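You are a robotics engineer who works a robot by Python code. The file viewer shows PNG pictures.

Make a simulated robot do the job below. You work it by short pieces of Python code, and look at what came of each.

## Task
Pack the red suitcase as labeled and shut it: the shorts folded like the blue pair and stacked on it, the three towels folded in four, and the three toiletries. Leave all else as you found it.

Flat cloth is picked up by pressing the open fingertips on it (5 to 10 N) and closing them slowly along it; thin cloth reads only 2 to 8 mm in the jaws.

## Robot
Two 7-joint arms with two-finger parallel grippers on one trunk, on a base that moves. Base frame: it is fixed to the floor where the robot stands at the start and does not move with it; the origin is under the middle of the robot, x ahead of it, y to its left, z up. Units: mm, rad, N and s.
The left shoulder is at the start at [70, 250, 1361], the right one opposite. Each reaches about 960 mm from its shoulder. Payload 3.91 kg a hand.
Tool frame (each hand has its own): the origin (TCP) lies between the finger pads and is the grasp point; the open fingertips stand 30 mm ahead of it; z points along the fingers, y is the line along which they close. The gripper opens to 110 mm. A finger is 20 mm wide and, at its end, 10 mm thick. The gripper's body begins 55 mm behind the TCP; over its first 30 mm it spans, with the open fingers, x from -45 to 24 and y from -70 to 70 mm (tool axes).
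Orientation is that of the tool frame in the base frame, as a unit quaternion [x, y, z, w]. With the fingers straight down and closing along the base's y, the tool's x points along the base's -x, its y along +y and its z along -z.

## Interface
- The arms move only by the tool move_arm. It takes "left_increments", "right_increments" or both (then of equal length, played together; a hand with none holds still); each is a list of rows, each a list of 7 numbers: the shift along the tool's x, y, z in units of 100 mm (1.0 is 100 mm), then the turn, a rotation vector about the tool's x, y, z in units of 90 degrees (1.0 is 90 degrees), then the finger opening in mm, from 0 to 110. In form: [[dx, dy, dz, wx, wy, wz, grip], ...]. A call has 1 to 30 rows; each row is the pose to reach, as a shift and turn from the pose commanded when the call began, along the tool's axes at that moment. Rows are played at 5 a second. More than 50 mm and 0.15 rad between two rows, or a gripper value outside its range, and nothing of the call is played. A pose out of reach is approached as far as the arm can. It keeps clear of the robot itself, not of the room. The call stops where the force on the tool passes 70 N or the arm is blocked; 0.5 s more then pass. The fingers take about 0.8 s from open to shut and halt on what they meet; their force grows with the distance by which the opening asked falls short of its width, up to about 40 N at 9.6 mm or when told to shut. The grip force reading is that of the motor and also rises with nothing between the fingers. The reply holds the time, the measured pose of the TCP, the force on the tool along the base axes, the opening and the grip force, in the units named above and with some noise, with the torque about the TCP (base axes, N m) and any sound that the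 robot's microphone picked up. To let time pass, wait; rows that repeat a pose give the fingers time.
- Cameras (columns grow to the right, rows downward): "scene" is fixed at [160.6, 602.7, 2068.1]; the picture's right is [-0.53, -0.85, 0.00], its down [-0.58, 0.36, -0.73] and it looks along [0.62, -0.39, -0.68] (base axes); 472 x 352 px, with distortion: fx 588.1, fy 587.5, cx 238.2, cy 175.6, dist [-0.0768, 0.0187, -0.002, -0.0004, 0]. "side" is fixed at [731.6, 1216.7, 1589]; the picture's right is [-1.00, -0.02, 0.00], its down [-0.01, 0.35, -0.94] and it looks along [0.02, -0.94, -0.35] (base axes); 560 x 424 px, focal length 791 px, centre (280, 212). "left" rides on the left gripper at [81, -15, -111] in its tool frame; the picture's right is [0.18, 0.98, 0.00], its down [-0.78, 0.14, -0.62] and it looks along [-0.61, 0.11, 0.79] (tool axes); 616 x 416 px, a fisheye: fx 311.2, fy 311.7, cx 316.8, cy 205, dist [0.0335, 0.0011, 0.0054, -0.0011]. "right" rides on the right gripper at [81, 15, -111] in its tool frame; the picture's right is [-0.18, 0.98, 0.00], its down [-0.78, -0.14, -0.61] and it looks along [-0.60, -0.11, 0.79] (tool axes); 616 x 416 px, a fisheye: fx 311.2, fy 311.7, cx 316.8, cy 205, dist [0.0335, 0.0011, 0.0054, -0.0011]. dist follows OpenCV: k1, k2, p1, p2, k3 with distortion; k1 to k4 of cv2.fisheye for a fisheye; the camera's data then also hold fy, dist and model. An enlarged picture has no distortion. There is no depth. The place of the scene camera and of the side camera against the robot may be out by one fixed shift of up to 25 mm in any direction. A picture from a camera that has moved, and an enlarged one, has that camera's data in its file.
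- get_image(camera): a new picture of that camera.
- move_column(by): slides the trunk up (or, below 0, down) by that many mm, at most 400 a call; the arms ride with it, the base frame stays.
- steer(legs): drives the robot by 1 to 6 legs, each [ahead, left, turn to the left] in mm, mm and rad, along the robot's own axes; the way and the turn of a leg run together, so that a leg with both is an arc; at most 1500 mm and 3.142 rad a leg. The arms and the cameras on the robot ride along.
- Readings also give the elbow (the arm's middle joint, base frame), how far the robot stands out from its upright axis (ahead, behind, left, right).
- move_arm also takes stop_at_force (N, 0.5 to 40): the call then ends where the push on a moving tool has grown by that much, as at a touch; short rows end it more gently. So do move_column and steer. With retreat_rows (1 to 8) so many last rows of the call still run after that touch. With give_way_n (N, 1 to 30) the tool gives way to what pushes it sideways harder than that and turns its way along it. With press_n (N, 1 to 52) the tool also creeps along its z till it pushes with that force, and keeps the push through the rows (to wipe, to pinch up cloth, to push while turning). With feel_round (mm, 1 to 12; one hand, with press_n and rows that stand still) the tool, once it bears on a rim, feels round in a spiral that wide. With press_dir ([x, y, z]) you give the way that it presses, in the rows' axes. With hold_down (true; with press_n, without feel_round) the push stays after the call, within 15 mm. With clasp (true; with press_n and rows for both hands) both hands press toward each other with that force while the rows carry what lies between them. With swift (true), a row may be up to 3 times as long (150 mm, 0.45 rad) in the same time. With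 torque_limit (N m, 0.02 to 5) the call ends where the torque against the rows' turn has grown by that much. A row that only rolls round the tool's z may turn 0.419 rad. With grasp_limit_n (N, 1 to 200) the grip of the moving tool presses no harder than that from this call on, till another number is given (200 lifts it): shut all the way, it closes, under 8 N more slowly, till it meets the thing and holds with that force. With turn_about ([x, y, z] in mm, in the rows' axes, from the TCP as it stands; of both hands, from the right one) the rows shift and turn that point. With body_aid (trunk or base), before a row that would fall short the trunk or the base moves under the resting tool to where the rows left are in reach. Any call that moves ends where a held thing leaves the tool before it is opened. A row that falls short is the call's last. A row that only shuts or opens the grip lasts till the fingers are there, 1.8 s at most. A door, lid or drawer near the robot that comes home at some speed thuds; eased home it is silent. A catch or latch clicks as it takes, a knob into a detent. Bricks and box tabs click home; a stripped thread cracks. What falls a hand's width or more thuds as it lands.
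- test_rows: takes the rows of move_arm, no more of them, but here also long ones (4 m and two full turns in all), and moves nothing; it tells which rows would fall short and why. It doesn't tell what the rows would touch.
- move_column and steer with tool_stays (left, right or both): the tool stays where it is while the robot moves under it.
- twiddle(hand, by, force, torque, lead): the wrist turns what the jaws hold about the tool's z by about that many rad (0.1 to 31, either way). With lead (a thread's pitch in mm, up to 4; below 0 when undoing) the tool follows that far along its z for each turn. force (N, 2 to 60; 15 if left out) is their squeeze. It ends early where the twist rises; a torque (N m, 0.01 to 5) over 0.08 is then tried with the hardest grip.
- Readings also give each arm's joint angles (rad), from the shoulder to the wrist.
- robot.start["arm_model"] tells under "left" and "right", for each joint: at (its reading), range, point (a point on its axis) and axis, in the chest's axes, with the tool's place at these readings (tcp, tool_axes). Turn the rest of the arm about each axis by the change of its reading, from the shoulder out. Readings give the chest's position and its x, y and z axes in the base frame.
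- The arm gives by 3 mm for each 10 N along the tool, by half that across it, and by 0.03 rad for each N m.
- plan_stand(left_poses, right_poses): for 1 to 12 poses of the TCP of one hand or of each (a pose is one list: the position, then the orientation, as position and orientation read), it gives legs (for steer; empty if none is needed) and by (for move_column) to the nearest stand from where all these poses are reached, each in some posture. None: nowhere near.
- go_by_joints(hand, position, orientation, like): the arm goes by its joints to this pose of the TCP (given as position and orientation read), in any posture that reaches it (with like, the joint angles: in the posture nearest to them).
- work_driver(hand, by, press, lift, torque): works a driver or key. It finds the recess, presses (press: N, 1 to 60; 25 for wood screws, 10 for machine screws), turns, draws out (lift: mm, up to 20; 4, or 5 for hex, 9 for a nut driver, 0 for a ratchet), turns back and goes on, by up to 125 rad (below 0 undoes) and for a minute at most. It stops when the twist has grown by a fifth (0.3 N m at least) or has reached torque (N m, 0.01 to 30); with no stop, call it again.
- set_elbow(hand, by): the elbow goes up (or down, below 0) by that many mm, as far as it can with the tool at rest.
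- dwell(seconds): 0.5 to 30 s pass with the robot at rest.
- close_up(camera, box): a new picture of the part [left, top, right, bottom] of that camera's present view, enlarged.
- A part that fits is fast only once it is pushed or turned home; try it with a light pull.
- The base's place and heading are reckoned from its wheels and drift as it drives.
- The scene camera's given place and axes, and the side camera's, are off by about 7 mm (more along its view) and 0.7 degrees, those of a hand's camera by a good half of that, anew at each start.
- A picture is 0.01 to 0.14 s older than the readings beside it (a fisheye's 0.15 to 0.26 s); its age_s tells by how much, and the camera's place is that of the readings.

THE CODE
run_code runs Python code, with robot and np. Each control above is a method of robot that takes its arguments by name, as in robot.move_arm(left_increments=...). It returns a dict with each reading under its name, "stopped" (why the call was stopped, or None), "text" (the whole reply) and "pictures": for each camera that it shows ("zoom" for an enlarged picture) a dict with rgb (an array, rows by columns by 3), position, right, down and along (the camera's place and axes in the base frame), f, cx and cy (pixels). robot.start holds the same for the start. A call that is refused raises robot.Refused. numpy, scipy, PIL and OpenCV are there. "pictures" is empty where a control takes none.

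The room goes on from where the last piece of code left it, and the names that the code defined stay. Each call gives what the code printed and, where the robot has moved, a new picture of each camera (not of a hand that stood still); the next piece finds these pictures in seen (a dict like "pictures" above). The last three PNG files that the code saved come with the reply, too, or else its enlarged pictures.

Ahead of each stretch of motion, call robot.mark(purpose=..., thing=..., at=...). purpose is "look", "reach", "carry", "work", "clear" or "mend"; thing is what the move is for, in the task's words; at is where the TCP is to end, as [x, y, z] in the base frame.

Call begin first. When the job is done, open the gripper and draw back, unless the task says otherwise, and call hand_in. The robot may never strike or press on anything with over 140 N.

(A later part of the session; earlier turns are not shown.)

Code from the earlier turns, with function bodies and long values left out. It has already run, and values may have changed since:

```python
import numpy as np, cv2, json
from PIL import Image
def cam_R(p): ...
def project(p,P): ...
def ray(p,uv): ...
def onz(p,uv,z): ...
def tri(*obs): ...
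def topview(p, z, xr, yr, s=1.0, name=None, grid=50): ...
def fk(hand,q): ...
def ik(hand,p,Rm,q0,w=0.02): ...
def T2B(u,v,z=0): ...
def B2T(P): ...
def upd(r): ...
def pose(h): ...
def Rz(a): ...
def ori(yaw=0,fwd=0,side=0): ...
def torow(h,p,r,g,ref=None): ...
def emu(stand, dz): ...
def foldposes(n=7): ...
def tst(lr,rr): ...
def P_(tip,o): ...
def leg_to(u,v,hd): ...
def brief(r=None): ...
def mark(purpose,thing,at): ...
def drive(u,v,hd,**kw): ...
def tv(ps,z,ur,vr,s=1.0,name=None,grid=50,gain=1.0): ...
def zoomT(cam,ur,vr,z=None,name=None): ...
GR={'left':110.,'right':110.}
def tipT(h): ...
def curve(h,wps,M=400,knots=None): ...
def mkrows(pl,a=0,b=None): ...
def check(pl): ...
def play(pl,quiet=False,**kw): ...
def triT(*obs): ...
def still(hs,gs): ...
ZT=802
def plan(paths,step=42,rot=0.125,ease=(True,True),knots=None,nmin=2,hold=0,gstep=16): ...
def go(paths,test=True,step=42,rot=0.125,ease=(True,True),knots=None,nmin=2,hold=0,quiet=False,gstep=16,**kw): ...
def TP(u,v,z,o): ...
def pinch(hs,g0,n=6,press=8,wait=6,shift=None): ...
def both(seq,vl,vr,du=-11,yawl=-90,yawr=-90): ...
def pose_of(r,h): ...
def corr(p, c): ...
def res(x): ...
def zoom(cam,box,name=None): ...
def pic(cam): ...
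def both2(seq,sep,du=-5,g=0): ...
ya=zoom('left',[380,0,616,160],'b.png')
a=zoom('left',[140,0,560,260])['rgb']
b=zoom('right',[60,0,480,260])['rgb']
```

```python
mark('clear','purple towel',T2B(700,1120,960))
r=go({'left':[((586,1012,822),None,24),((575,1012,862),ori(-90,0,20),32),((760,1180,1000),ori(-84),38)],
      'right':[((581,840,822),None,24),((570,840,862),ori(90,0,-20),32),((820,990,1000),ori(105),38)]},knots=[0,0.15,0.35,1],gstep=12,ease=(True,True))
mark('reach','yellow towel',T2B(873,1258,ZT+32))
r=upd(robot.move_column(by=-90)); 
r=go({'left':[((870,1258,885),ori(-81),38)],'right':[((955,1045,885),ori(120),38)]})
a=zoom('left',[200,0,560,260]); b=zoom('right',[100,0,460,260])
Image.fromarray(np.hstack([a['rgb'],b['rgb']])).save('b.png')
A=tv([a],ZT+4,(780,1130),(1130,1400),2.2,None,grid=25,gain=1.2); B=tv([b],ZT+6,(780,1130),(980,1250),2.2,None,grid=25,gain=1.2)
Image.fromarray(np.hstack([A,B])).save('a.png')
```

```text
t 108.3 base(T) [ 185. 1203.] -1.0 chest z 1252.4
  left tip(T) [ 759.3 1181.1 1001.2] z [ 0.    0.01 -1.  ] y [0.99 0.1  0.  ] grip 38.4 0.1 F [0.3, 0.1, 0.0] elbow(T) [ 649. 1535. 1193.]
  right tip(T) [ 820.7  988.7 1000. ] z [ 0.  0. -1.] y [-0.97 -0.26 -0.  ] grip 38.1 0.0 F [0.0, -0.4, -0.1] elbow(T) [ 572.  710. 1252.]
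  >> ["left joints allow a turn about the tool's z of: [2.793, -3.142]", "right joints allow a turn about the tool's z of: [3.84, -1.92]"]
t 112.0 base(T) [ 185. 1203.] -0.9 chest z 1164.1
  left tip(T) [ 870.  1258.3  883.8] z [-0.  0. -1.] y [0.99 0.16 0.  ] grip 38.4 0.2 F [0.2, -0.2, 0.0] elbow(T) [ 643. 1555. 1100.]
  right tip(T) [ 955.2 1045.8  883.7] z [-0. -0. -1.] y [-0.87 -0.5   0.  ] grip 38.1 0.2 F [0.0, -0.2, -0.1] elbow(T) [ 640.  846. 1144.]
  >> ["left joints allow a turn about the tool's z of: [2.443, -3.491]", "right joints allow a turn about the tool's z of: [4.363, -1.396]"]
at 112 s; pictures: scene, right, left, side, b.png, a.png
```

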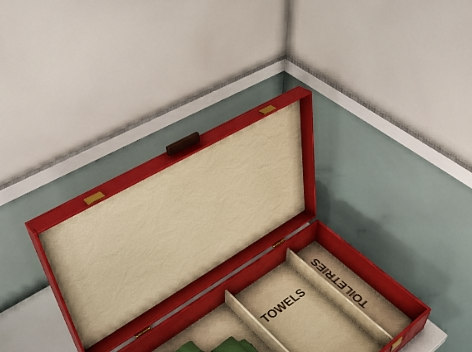

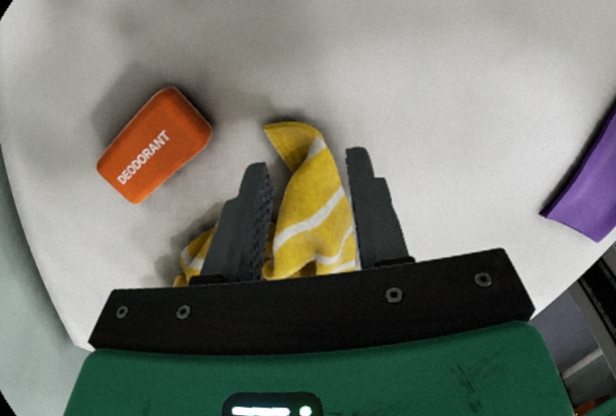

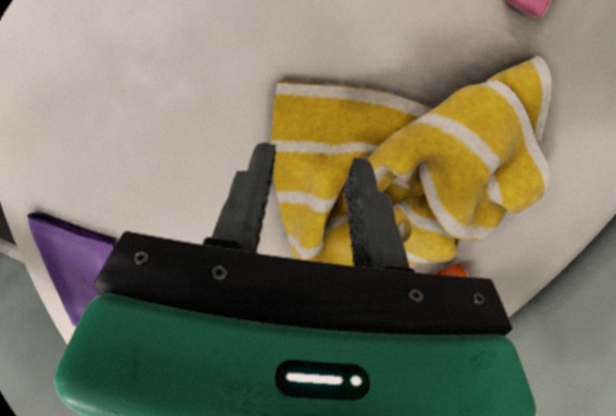

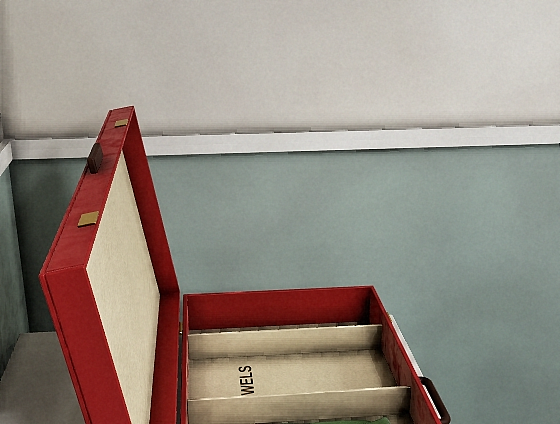

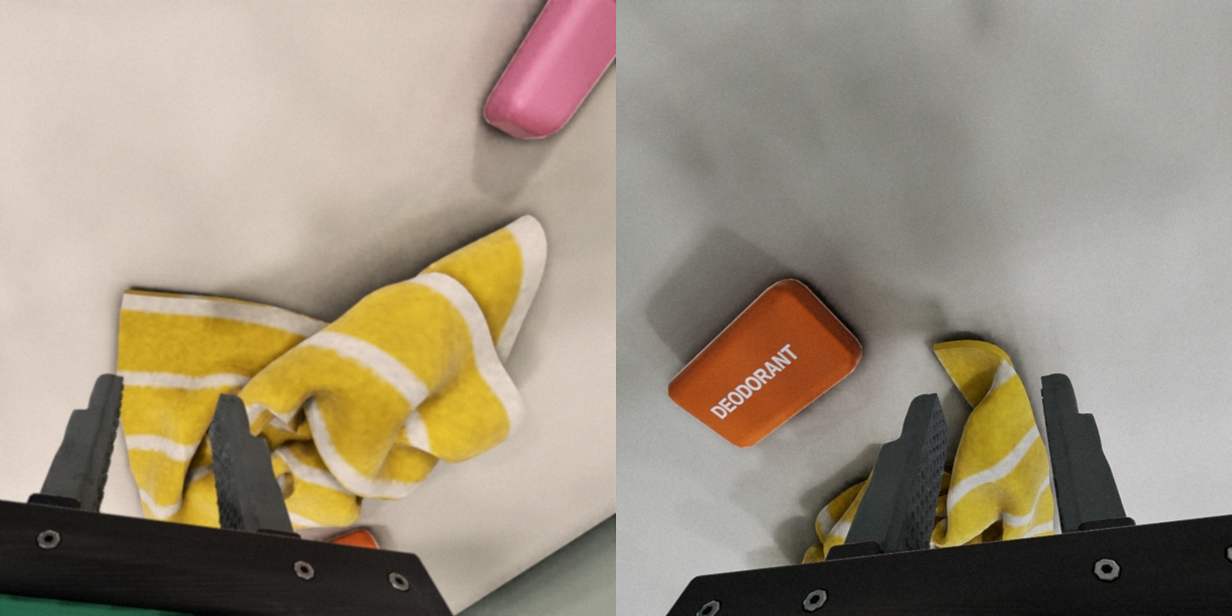

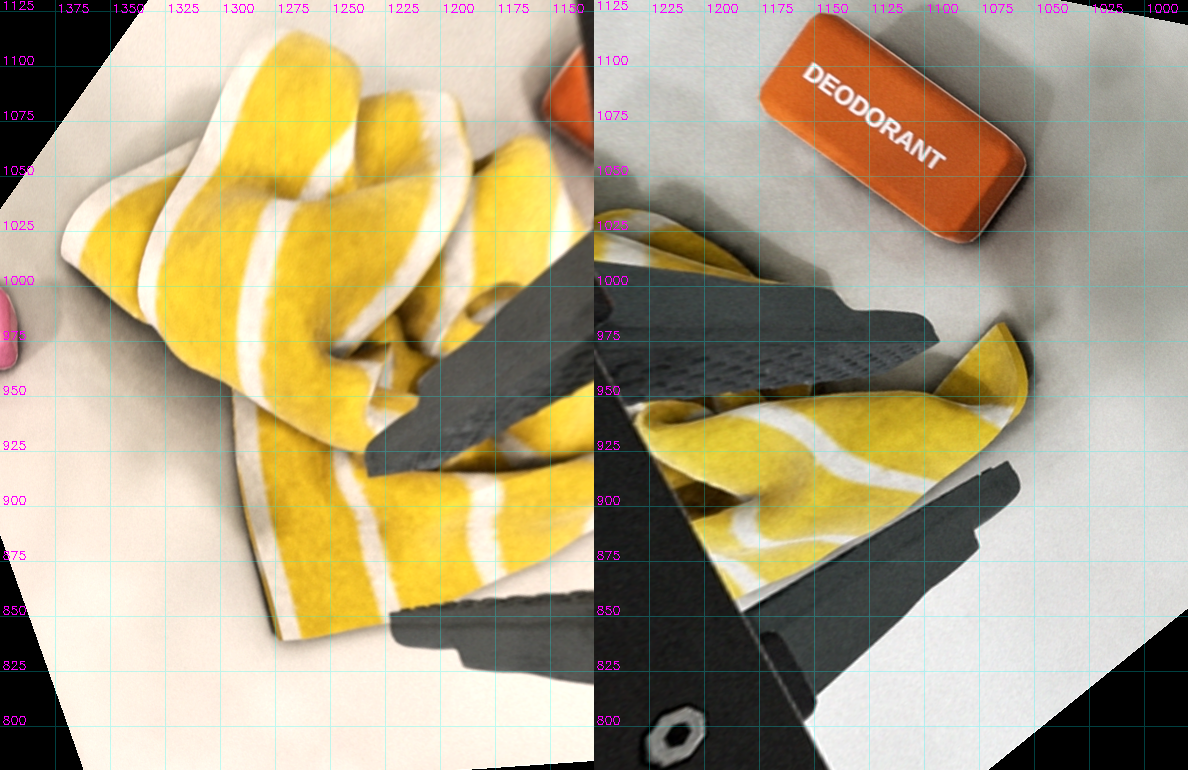

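```python
def pinch(hs,g0,press=8,wait=6,shift=None,dg=8):
    g0s=g0 if isinstance(g0,dict) else {h:g0 for h in hs}
    n=int(np.ceil((max(g0s.values())-15)/dg))
    kw={}
    for h in hs:
        g=g0s[h]; gs=[g]*wait+list(np.linspace(g,15,n+1)[1:])+[0,0]
        s=(shift or {}).get(h,0)
        kw[h+'_increments']=[[0,s*(g-max(x,4))/2/100,0,0,0,0,float(x)] for x in gs]; GR[h]=0.
    r=upd(robot.move_arm(**kw,press_n=press)); brief(r); return r
r=go({'left':[((871,1259,809),ori(-81),38)],'right':[((961,1066,850),ori(116),54),((962,1068,808),ori(116),54)]},step=30)
mark('work','yellow towel',T2B(871,1259,ZT+32))
r=pinch(['left','right'],{'left':38,'right':54},wait=6)
a=zoom('left',[200,40,440,260])['rgb']; b=zoom('right',[190,40,430,260])['rgb']
Image.fromarray(np.hstack([a,b])).save('a.png')
```

```text
t 114.0 base(T) [ 185. 1203.] -0.9 chest z 1160.2
  left tip(T) [ 870.8 1259.1  808.6] z [ 0.   -0.01 -1.  ] y [ 0.99  0.16 -0.  ] grip 37.4 0.1 F [-0.1, -0.1, 0.1] elbow(T) [ 638. 1551. 1064.]
  right tip(T) [ 961.8 1068.   807.6] z [-0.01 -0.   -1.  ] y [-0.9  -0.44  0.01] grip 54.1 0.0 F [0.1, -0.2, 0.1] elbow(T) [ 646.  882. 1104.]
  >> ["left joints allow a turn about the tool's z of: [2.443, -3.491]", "right joints allow a turn about the tool's z of: [4.363, -1.396]"]
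t 122.8 base(T) [ 185. 1203.] -0.9 chest z 1160.1
  left tip(T) [ 870.9 1258.5  806.7] z [ 0.   -0.01 -1.  ] y [0.99 0.16 0.  ] grip 5.8 5.6 F [-0.3, -0.5, 6.3] elbow(T) [ 637. 1549. 1062.]
  right tip(T) [ 962.2 1068.3  804.3] z [ 0.  0. -1.] y [-0.9  -0.44 -0.01] grip 7.7 6.3 F [1.0, 0.7, 9.6] elbow(T) [ 645.  882. 1100.]
at 123 s; pictures: scene, right, left, side, a.png
```

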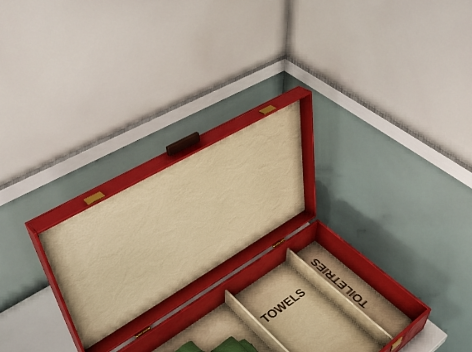

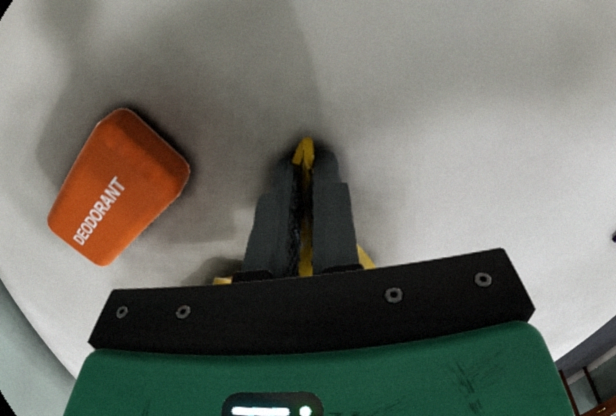

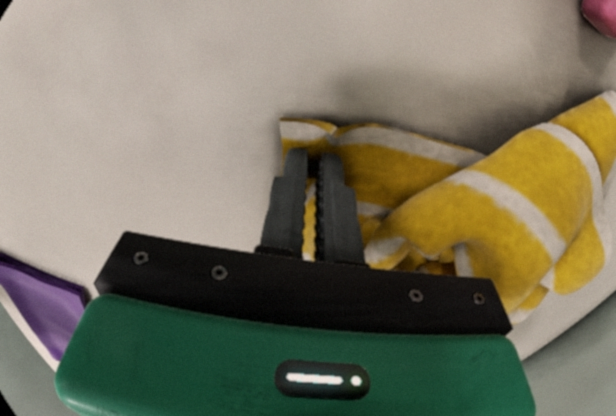

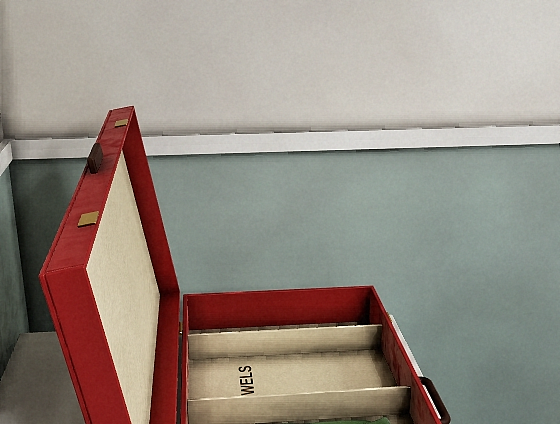

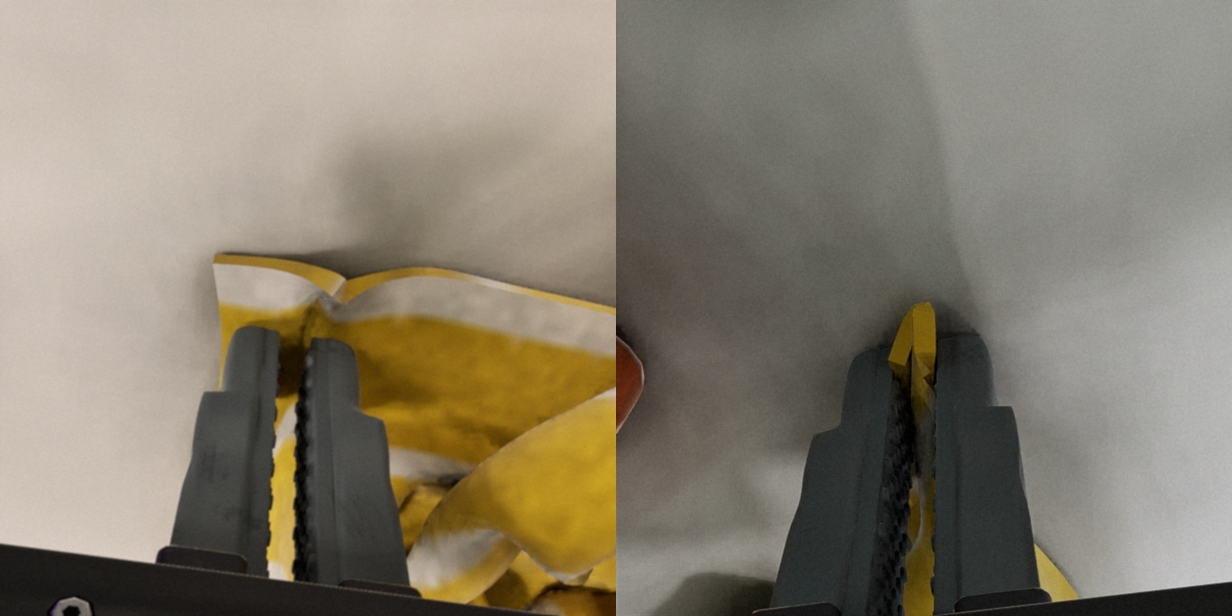

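```python
mark('work','yellow towel',T2B(900,1325,1160))
r=go({'left':[((872,1265,900),ori(-78),0),((880,1310,1060),ori(-85),0),((890,1325,1130),ori(-90),0)],
      'right':[((955,1070,900),ori(113),0),((905,1097,1060),ori(97),0),((885,1107,1130),ori(90),0)]},knots=[0,0.28,0.75,1],step=36)
a=zoom('left',[140,0,480,260])['rgb']; b=zoom('right',[140,0,480,260])['rgb']
Image.fromarray(np.hstack([a,b])).save('a.png')
```

```text
STOPPED: stopped in row 3 (left hand): the held thing left the tool; the commanded pose is now the measured one
t 123.9 base(T) [ 185. 1203.] -0.9 chest z 1161.8
  left tip(T) [ 872.5 1264.3  881.4] z [-0.  0. -1.] y [ 0.98  0.2  -0.  ] grip 0.0 31.1 F [0.4, 0.0, -0.1] elbow(T) [ 643. 1559. 1099.]
  right tip(T) [ 957.  1068.8  880.2] z [-0. -0. -1.] y [-0.92 -0.4   0.  ] grip 7.7 6.3 F [0.2, -0.2, -0.3] elbow(T) [ 646.  864. 1144.]
  >> ["left joints allow a turn about the tool's z of: [2.443, -3.665]", "right joints allow a turn about the tool's z of: [4.363, -1.571]", 'stopped in row 3 (left hand): the held thing left the tool; the commanded pose is now the measured one']
at 124 s; pictures: scene, right, left, side, a.png
```

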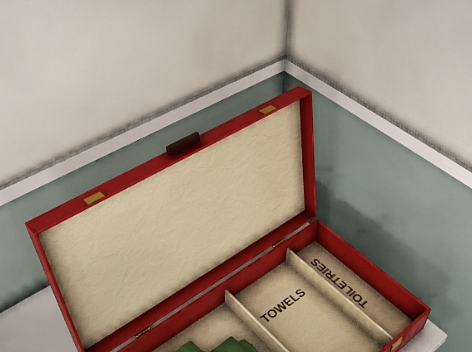

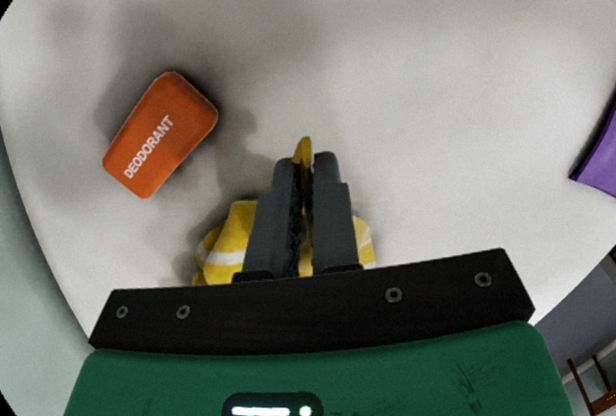

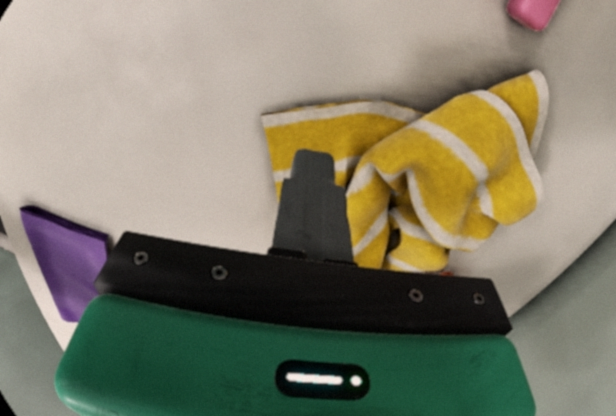

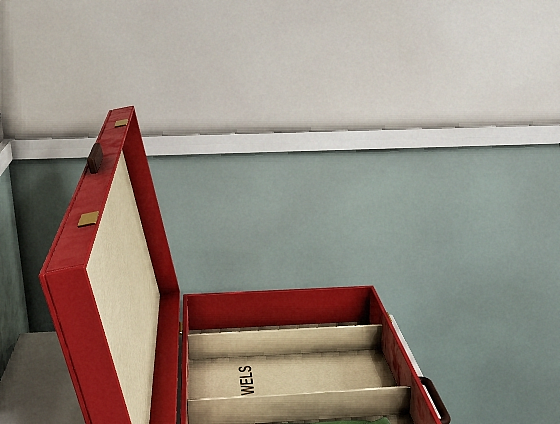

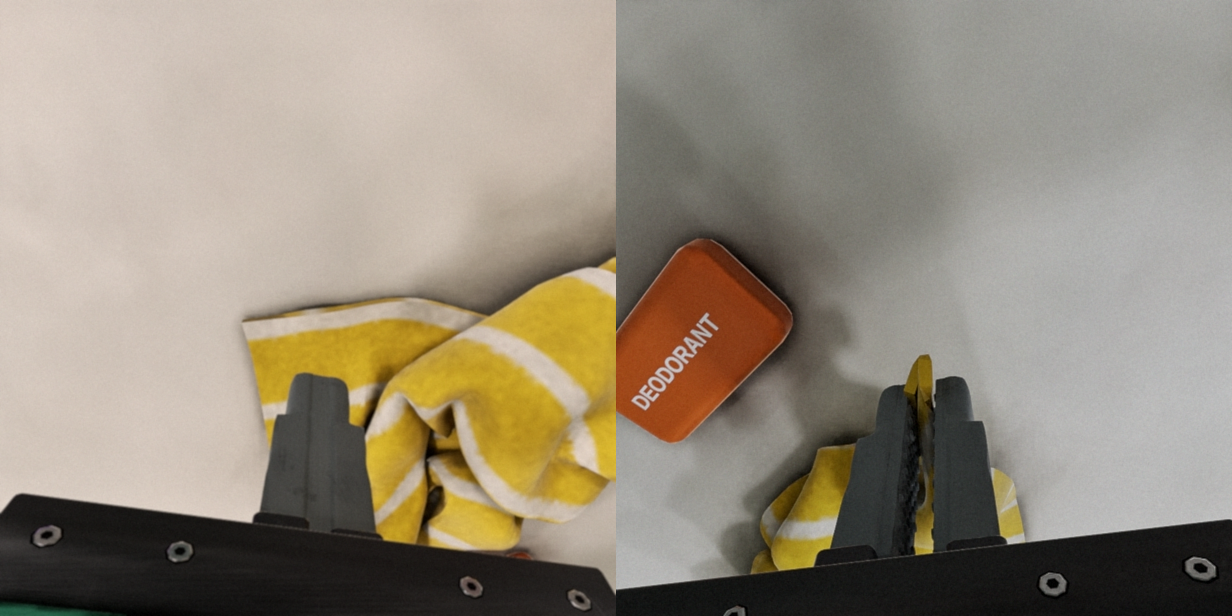

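```python
a=zoom('left',[230,40,560,280],'b.png')
tv([a],ZT+4,(780,1130),(1130,1400),2.6,'a.png',grid=25,gain=1.2)
print(B2T(onz(a,(60,220),ZT+4)))
```

```text
[ 831.82457214 1272.99883704  806.        ]
at 124 s; pictures: b.png, a.png
```

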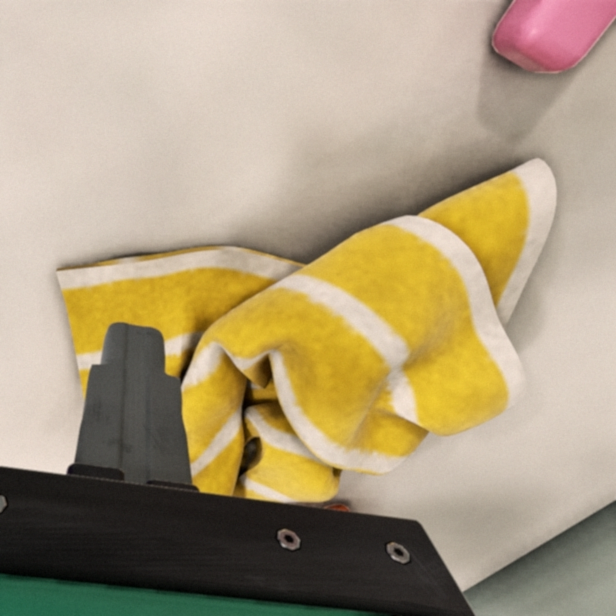

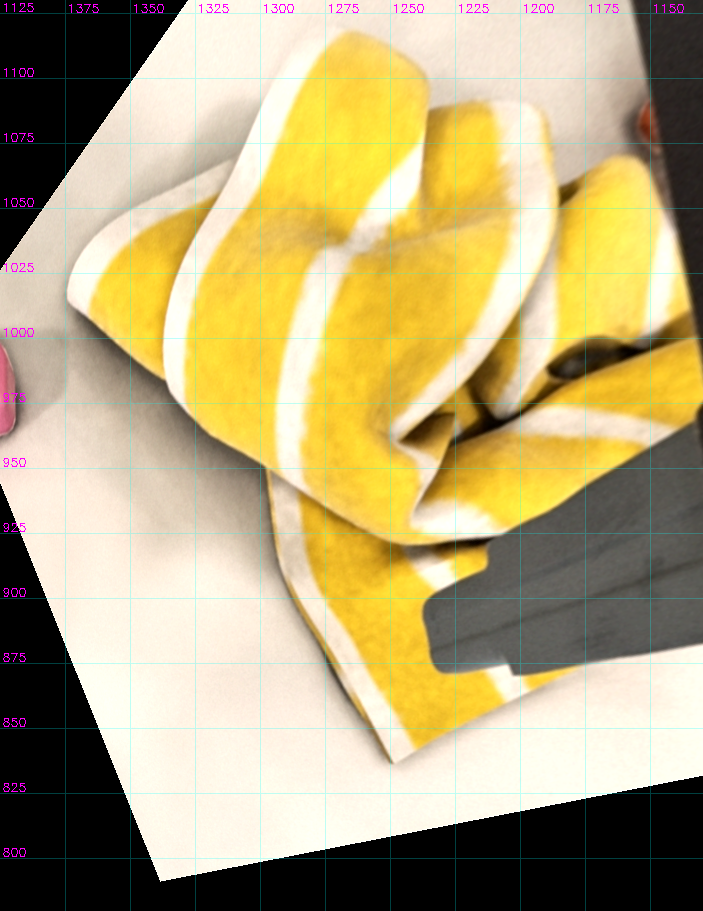

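```python
mark('mend','yellow towel',T2B(873,1250,ZT+32))
r=go({'left':[((871,1252,850),ori(-64),50),((873,1250,809),ori(-61),50)]},step=30,gstep=20)
r=pinch(['left'],50,press=9,wait=5)
a=zoom('left',[200,40,440,260],'a.png')
```

```text
t 125.5 base(T) [ 185. 1203.] -0.9 chest z 1161.9
  left tip(T) [ 872.6 1249.5  809.4] z [-0.  0. -1.] y [ 0.88  0.48 -0.  ] grip 49.9 0.0 F [-0.2, -0.2, 0.0] elbow(T) [ 638. 1540. 1058.]
  right tip(T) [ 956.6 1069.   880.5] z [-0. -0. -1.] y [-0.91 -0.4   0.  ] grip 7.7 5.9 F [0.0, -0.1, -0.2] elbow(T) [ 646.  864. 1144.]
  >> ["left joints allow a turn about the tool's z of: [2.793, -3.142]"]
t 133.7 base(T) [ 185. 1203.] -0.9 chest z 1161.9
  left tip(T) [ 872.5 1249.5  805.9] z [-0. -0. -1.] y [ 0.87  0.48 -0.  ] grip 6.7 5.2 F [-0.6, 1.6, 8.4] elbow(T) [ 638. 1539. 1055.]
  right tip(T) [ 956.3 1069.3  880.7] z [-0. -0. -1.] y [-0.92 -0.4   0.  ] grip 7.7 5.6 F [0.0, 0.0, -0.2] elbow(T) [ 646.  864. 1144.]
at 134 s; pictures: scene, left, side, a.png
```

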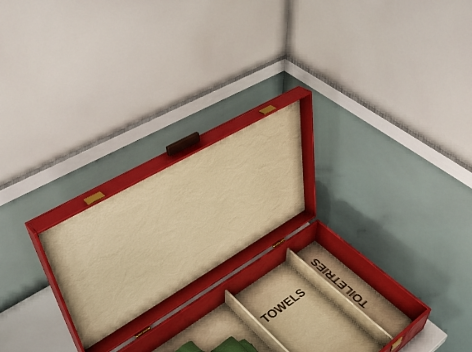

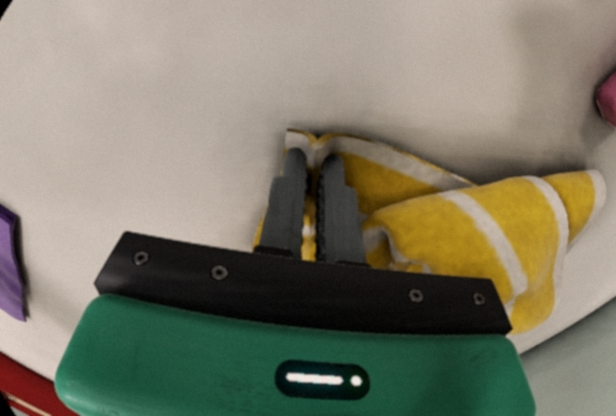

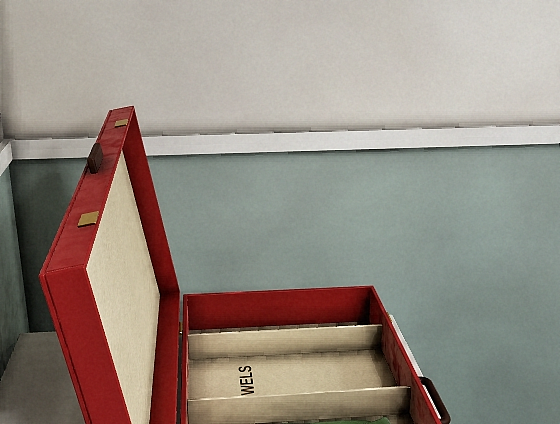

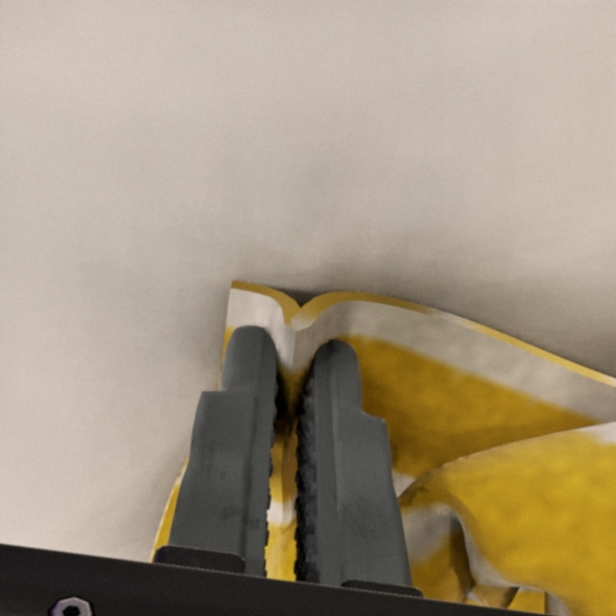

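```python
r=upd(robot.move_arm(**still(['left','right'],[0,0]),grasp_limit_n=20)); brief(r); print(r['text'][-400:])
```

```text
t 134.4 base(T) [ 185. 1203.] -0.9 chest z 1161.9
  left tip(T) [ 872.6 1249.4  805.8] z [ 0.  0. -1.] y [0.87 0.48 0.  ] grip 4.5 28.9 F [-0.7, 1.9, 10.0] elbow(T) [ 637. 1539. 1055.]
  right tip(T) [ 955.8 1069.2  881. ] z [-0. -0. -1.] y [-0.91 -0.4   0.  ] grip 5.8 26.8 F [0.1, 0.0, -0.1] elbow(T) [ 646.  864. 1144.]
9, 938.9, 1144.0]
left joints allow a turn about the tool's z of: [2.793, -3.665]
right joints allow a turn about the tool's z of: [4.363, -1.571]
trunk travel left (down, up): [-597.0, 343.0]
robot x, y, heading: [31.4, 1216.5, 0.111]
stands out: [830.0, 290.0, 420.0, 410.0]
chest position: [39.0, 1219.5, 1161.9]
chest axes: [[0.9933, 0.1158, -0.004], [-0.1158, 0.9933, 0.0], [0.004, 0.0004, 1.0]]
at 134 s; pictures: scene, side
```

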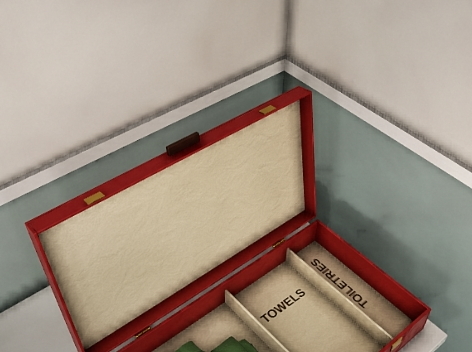

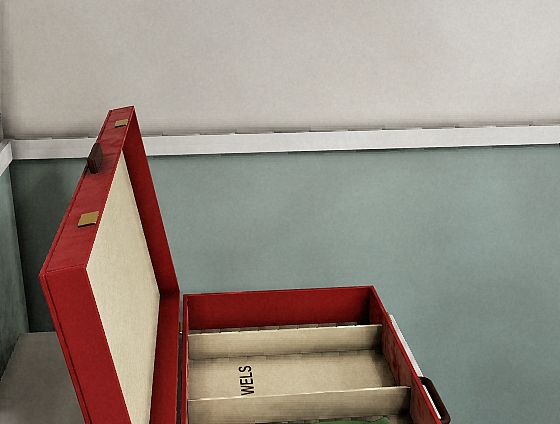

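```python
mark('work','yellow towel',T2B(900,1320,1160))
r=go({'left':[((876,1252,890),ori(-63),0),((888,1295,1050),ori(-80),0),((900,1316,1125),ori(-90),0)],
      'right':[((952,1072,915),ori(112),0),((912,1095,1055),ori(97),0),((895,1110,1125),ori(90),0)]},knots=[0,0.28,0.75,1],step=30)
a=zoom('left',[140,0,480,260])['rgb']; b=zoom('right',[140,0,480,260])['rgb']
Image.fromarray(np.hstack([a,b])).save('a.png')
```

```text
t 137.6 base(T) [ 185. 1203.] -0.9 chest z 1161.1
  left tip(T) [ 900.2 1317.3 1120.5] z [-0.01 -0.   -1.  ] y [ 1.    0.   -0.01] grip 4.5 20.1 F [0.1, 0.1, -0.2] elbow(T) [ 638. 1564. 1241.]
  right tip(T) [ 895.5 1110.5 1124.3] z [ 0. -0. -1.] y [-1.  0. -0.] grip 6.1 19.9 F [-0.2, 0.1, -0.5] elbow(T) [ 628.  857. 1270.]
  >> ["left joints allow a turn about the tool's z of: [2.094, -3.665]", "right joints allow a turn about the tool's z of: [3.84, -2.094]"]
at 138 s; pictures: scene, right, left, side, a.png
```

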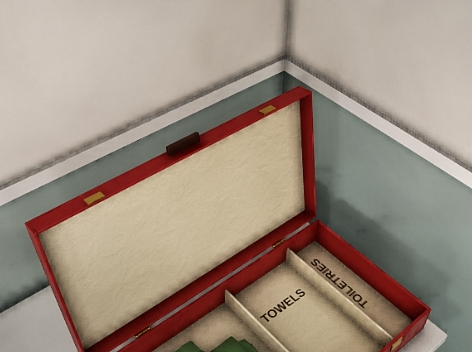

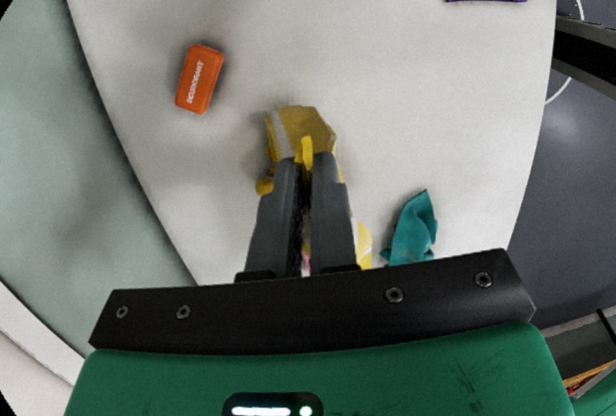

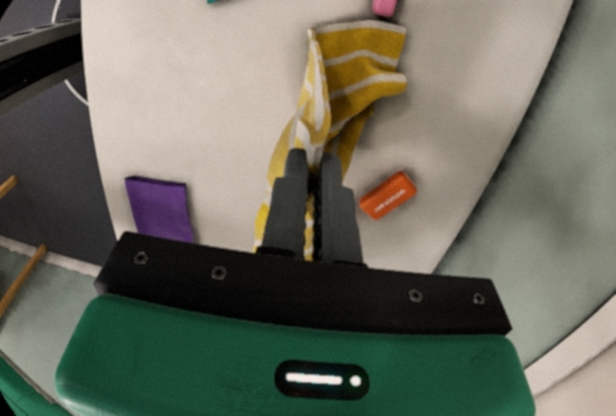

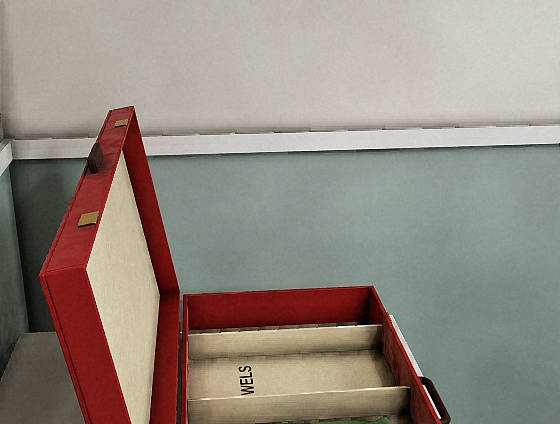

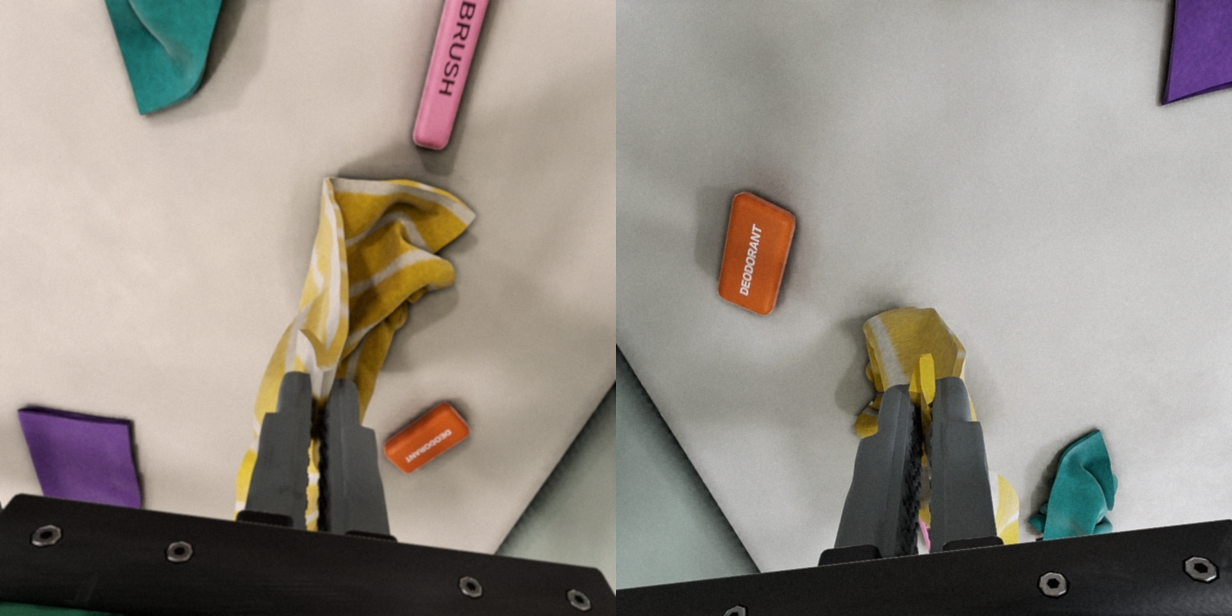

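```python
r=go({'left':[((900,1320,1290),ori(-90),0)],'right':[((895,1106,1290),ori(90),0)]},step=30)
upd(robot.dwell(seconds=0.6))
a=zoom('left',[200,0,440,240]); b=zoom('right',[190,40,430,280])
Image.fromarray(np.hstack([a['rgb'],b['rgb']])).save('a.png')
```

```text
t 141.8 base(T) [ 185. 1203.] -0.9 chest z 1162.2
  left tip(T) [ 899.3 1320.1 1290.2] z [ 0.  0. -1.] y [1. 0. 0.] grip 4.5 20.1 F [0.2, 0.0, -0.6] elbow(T) [ 609. 1499. 1356.]
  right tip(T) [ 894.9 1104.4 1289.2] z [-0. -0. -1.] y [-1. -0.  0.] grip 6.1 20.4 F [-0.2, 0.1, -0.5] elbow(T) [ 604.  924. 1357.]
  >> ["left joints allow a turn about the tool's z of: [1.92, -4.014]", "right joints allow a turn about the tool's z of: [4.014, -1.92]"]
at 143 s; pictures: scene, right, left, side, a.png
```

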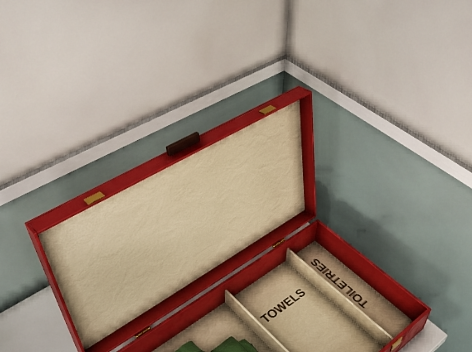

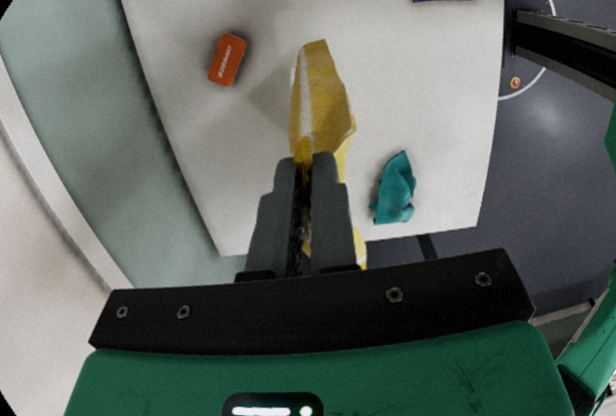

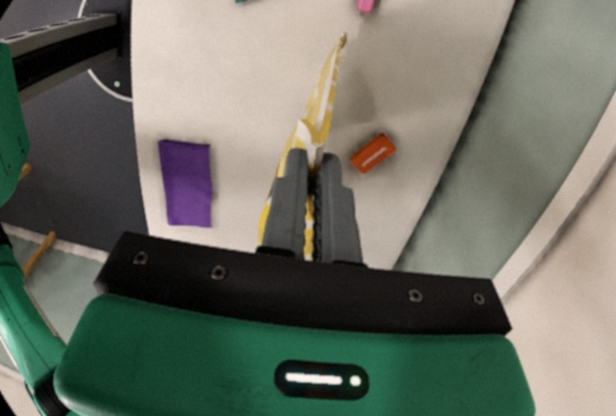

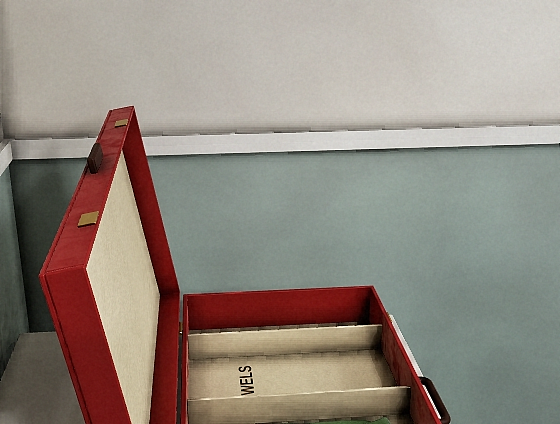

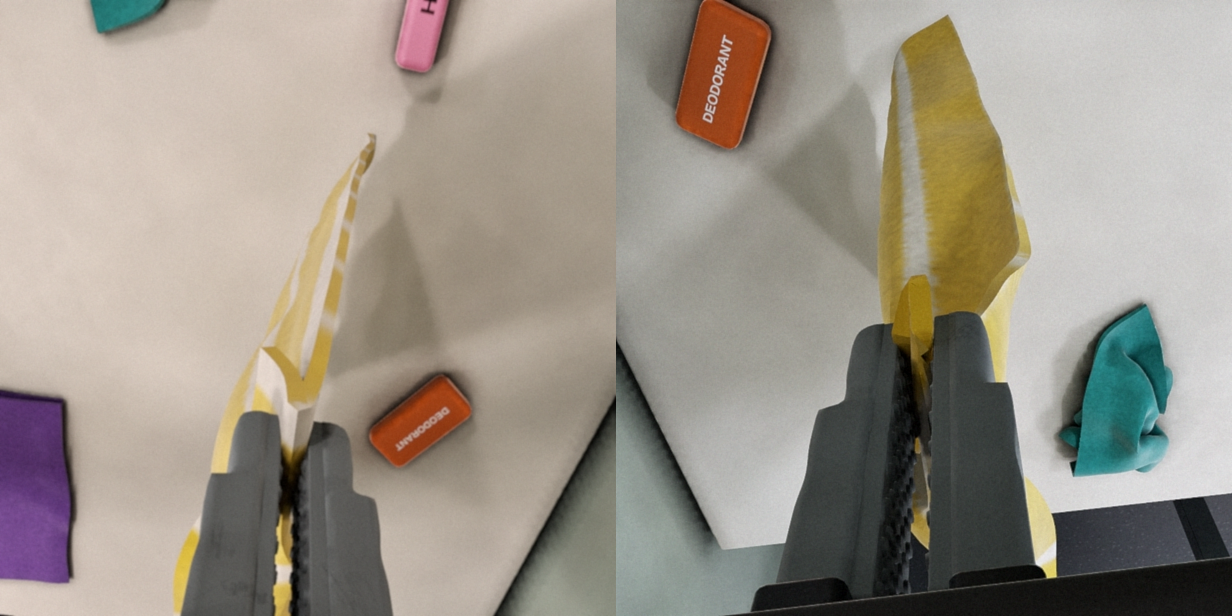

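```python
r=go({'left':[((720,1334,1280),ori(-90),0),((570,1338,1245),ori(-90),0)],'right':[((715,1116,1290),ori(90),0),((565,1116,1262),ori(90),0)]},step=32)
upd(robot.dwell(seconds=0.8)); brief()
a=zoom('left',[200,0,440,240]); b=zoom('right',[190,0,430,240])
Image.fromarray(np.hstack([a['rgb'],b['rgb']])).save('a.png')
```

```text
t 149.8 base(T) [ 185. 1203.] -0.9 chest z 1161.3
  left tip(T) [ 569.3 1337.3 1243.1] z [-0.  0. -1.] y [ 1.  0. -0.] grip 4.8 20.0 F [0.1, -0.3, 0.0] elbow(T) [ 477. 1691. 1402.]
  right tip(T) [ 564.3 1114.9 1262. ] z [-0.  0. -1.] y [-1. -0.  0.] grip 6.1 20.9 F [-0.1, 0.0, -0.4] elbow(T) [ 484.  757. 1425.]
  >> ["left joints allow a turn about the tool's z of: [2.967, -3.491]", "right joints allow a turn about the tool's z of: [3.665, -2.967]"]
t 150.6 base(T) [ 185. 1203.] -0.9 chest z 1161.3
  left tip(T) [ 569.2 1337.6 1243.3] z [ 0.  0. -1.] y [1. 0. 0.] grip 4.8 19.9 F [0.1, -0.3, -0.4] elbow(T) [ 476. 1691. 1402.]
  right tip(T) [ 564.2 1115.  1262. ] z [-0.  0. -1.] y [-1. -0.  0.] grip 6.1 20.6 F [-0.1, 0.0, -0.4] elbow(T) [ 484.  757. 1425.]
at 151 s; pictures: scene, right, left, side, a.png
```

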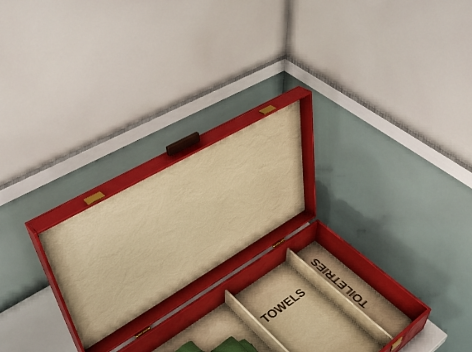

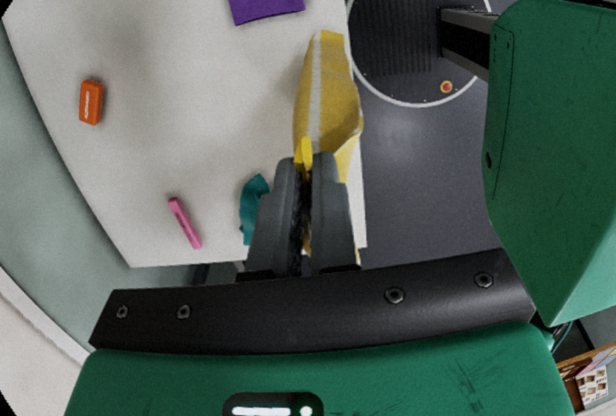

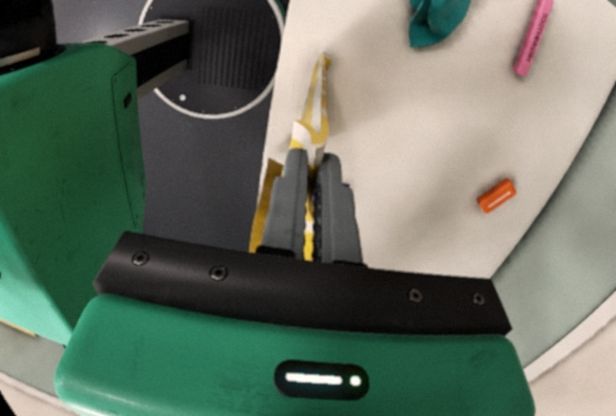

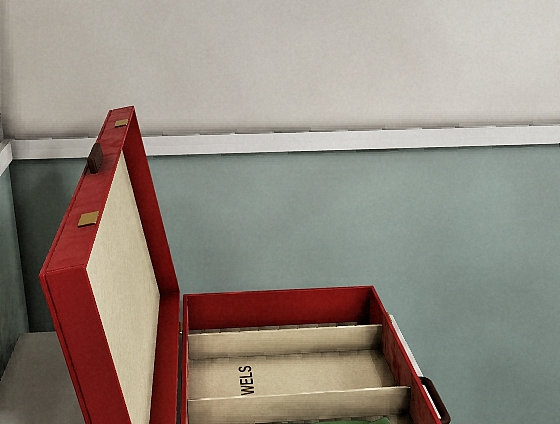

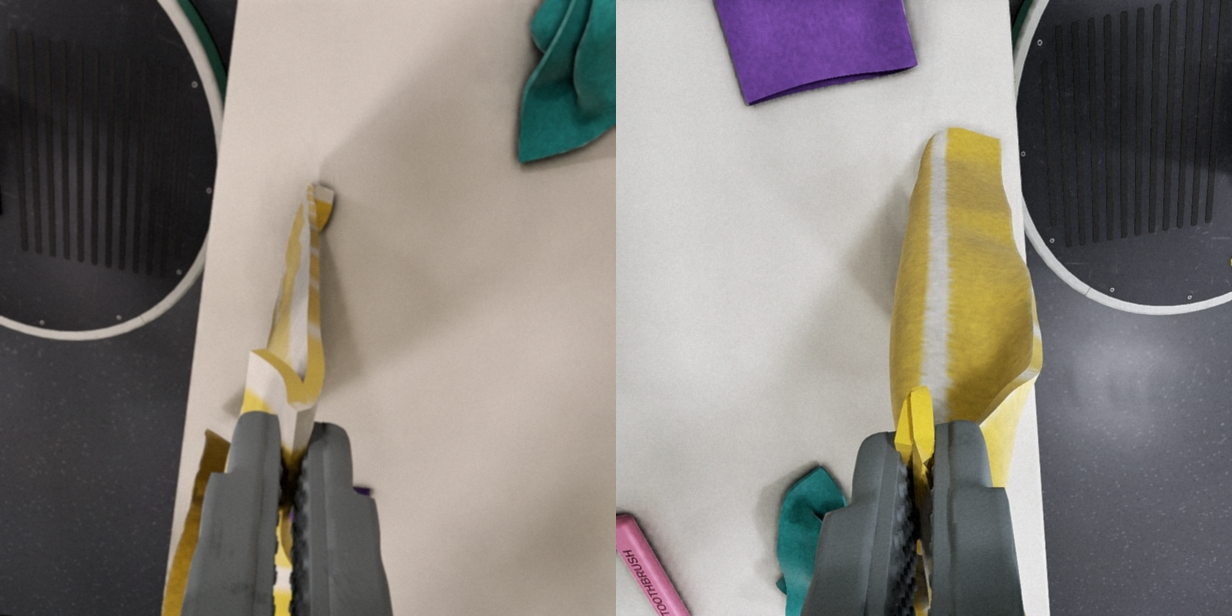

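```python
print('right bottom',triT((a,(207,430)),(b,(384,138))))
print('left bottom',B2T(onz(a,(335,190),ZT+4)).round(),B2T(onz(a,(315,183),ZT+4)).round())
z=zoom('left',[290,35,360,105],'a.png'); z2=zoom('right',[280,10,380,110],'b.png')
```

```text
right bottom (array([ 521.8, 1109.1,  842.7]), [7.6, 7.6])
left bottom [ 606. 1321.  806.] [ 589. 1323.  806.]
at 154 s; pictures: a.png, b.png
```

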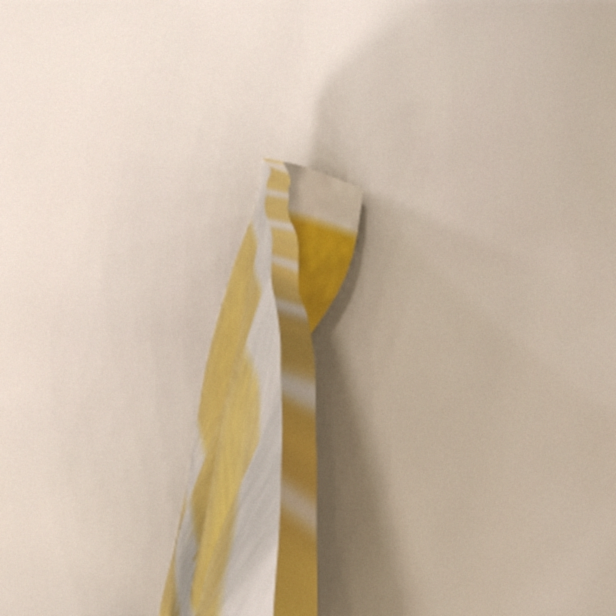

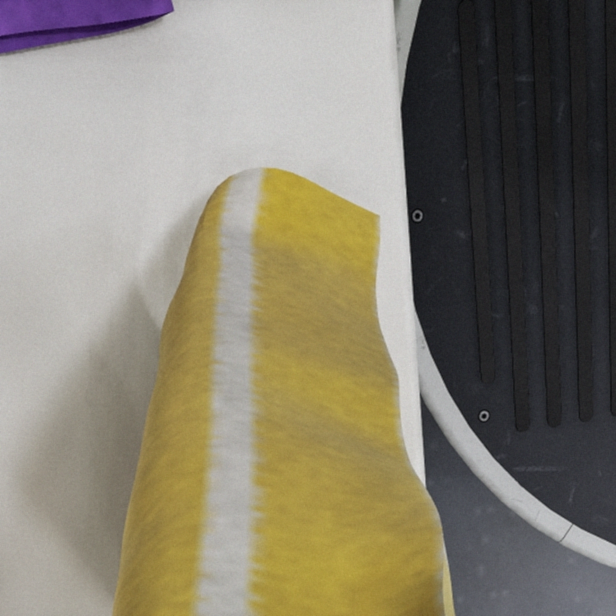

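```python
r=go({'left':[((572,1338,1246),ori(-90),0)],'right':[((572,1113,1232),ori(130),0)]},step=25,rot=0.11,hold=2)
a=zoom('left',[200,0,440,240]); b=zoom('right',[190,0,430,240])
Image.fromarray(np.hstack([a['rgb'],b['rgb']])).save('a.png')
```

```text
t 156.7 base(T) [ 185. 1203.] -0.9 chest z 1161.8
  left tip(T) [ 572.1 1338.1 1245.9] z [ 0.  0. -1.] y [1. 0. 0.] grip 4.8 20.2 F [0.1, -0.7, -0.2] elbow(T) [ 477. 1691. 1402.]
  right tip(T) [ 572.4 1113.7 1232.6] z [-0.  0. -1.] y [-0.77 -0.64 -0.  ] grip 6.1 20.5 F [-0.1, 1.3, -0.2] elbow(T) [ 523.  752. 1381.]
  >> ["left joints allow a turn about the tool's z of: [2.967, -3.665]", "right joints allow a turn about the tool's z of: [4.363, -2.443]"]
at 157 s; pictures: scene, right, side, a.png
```

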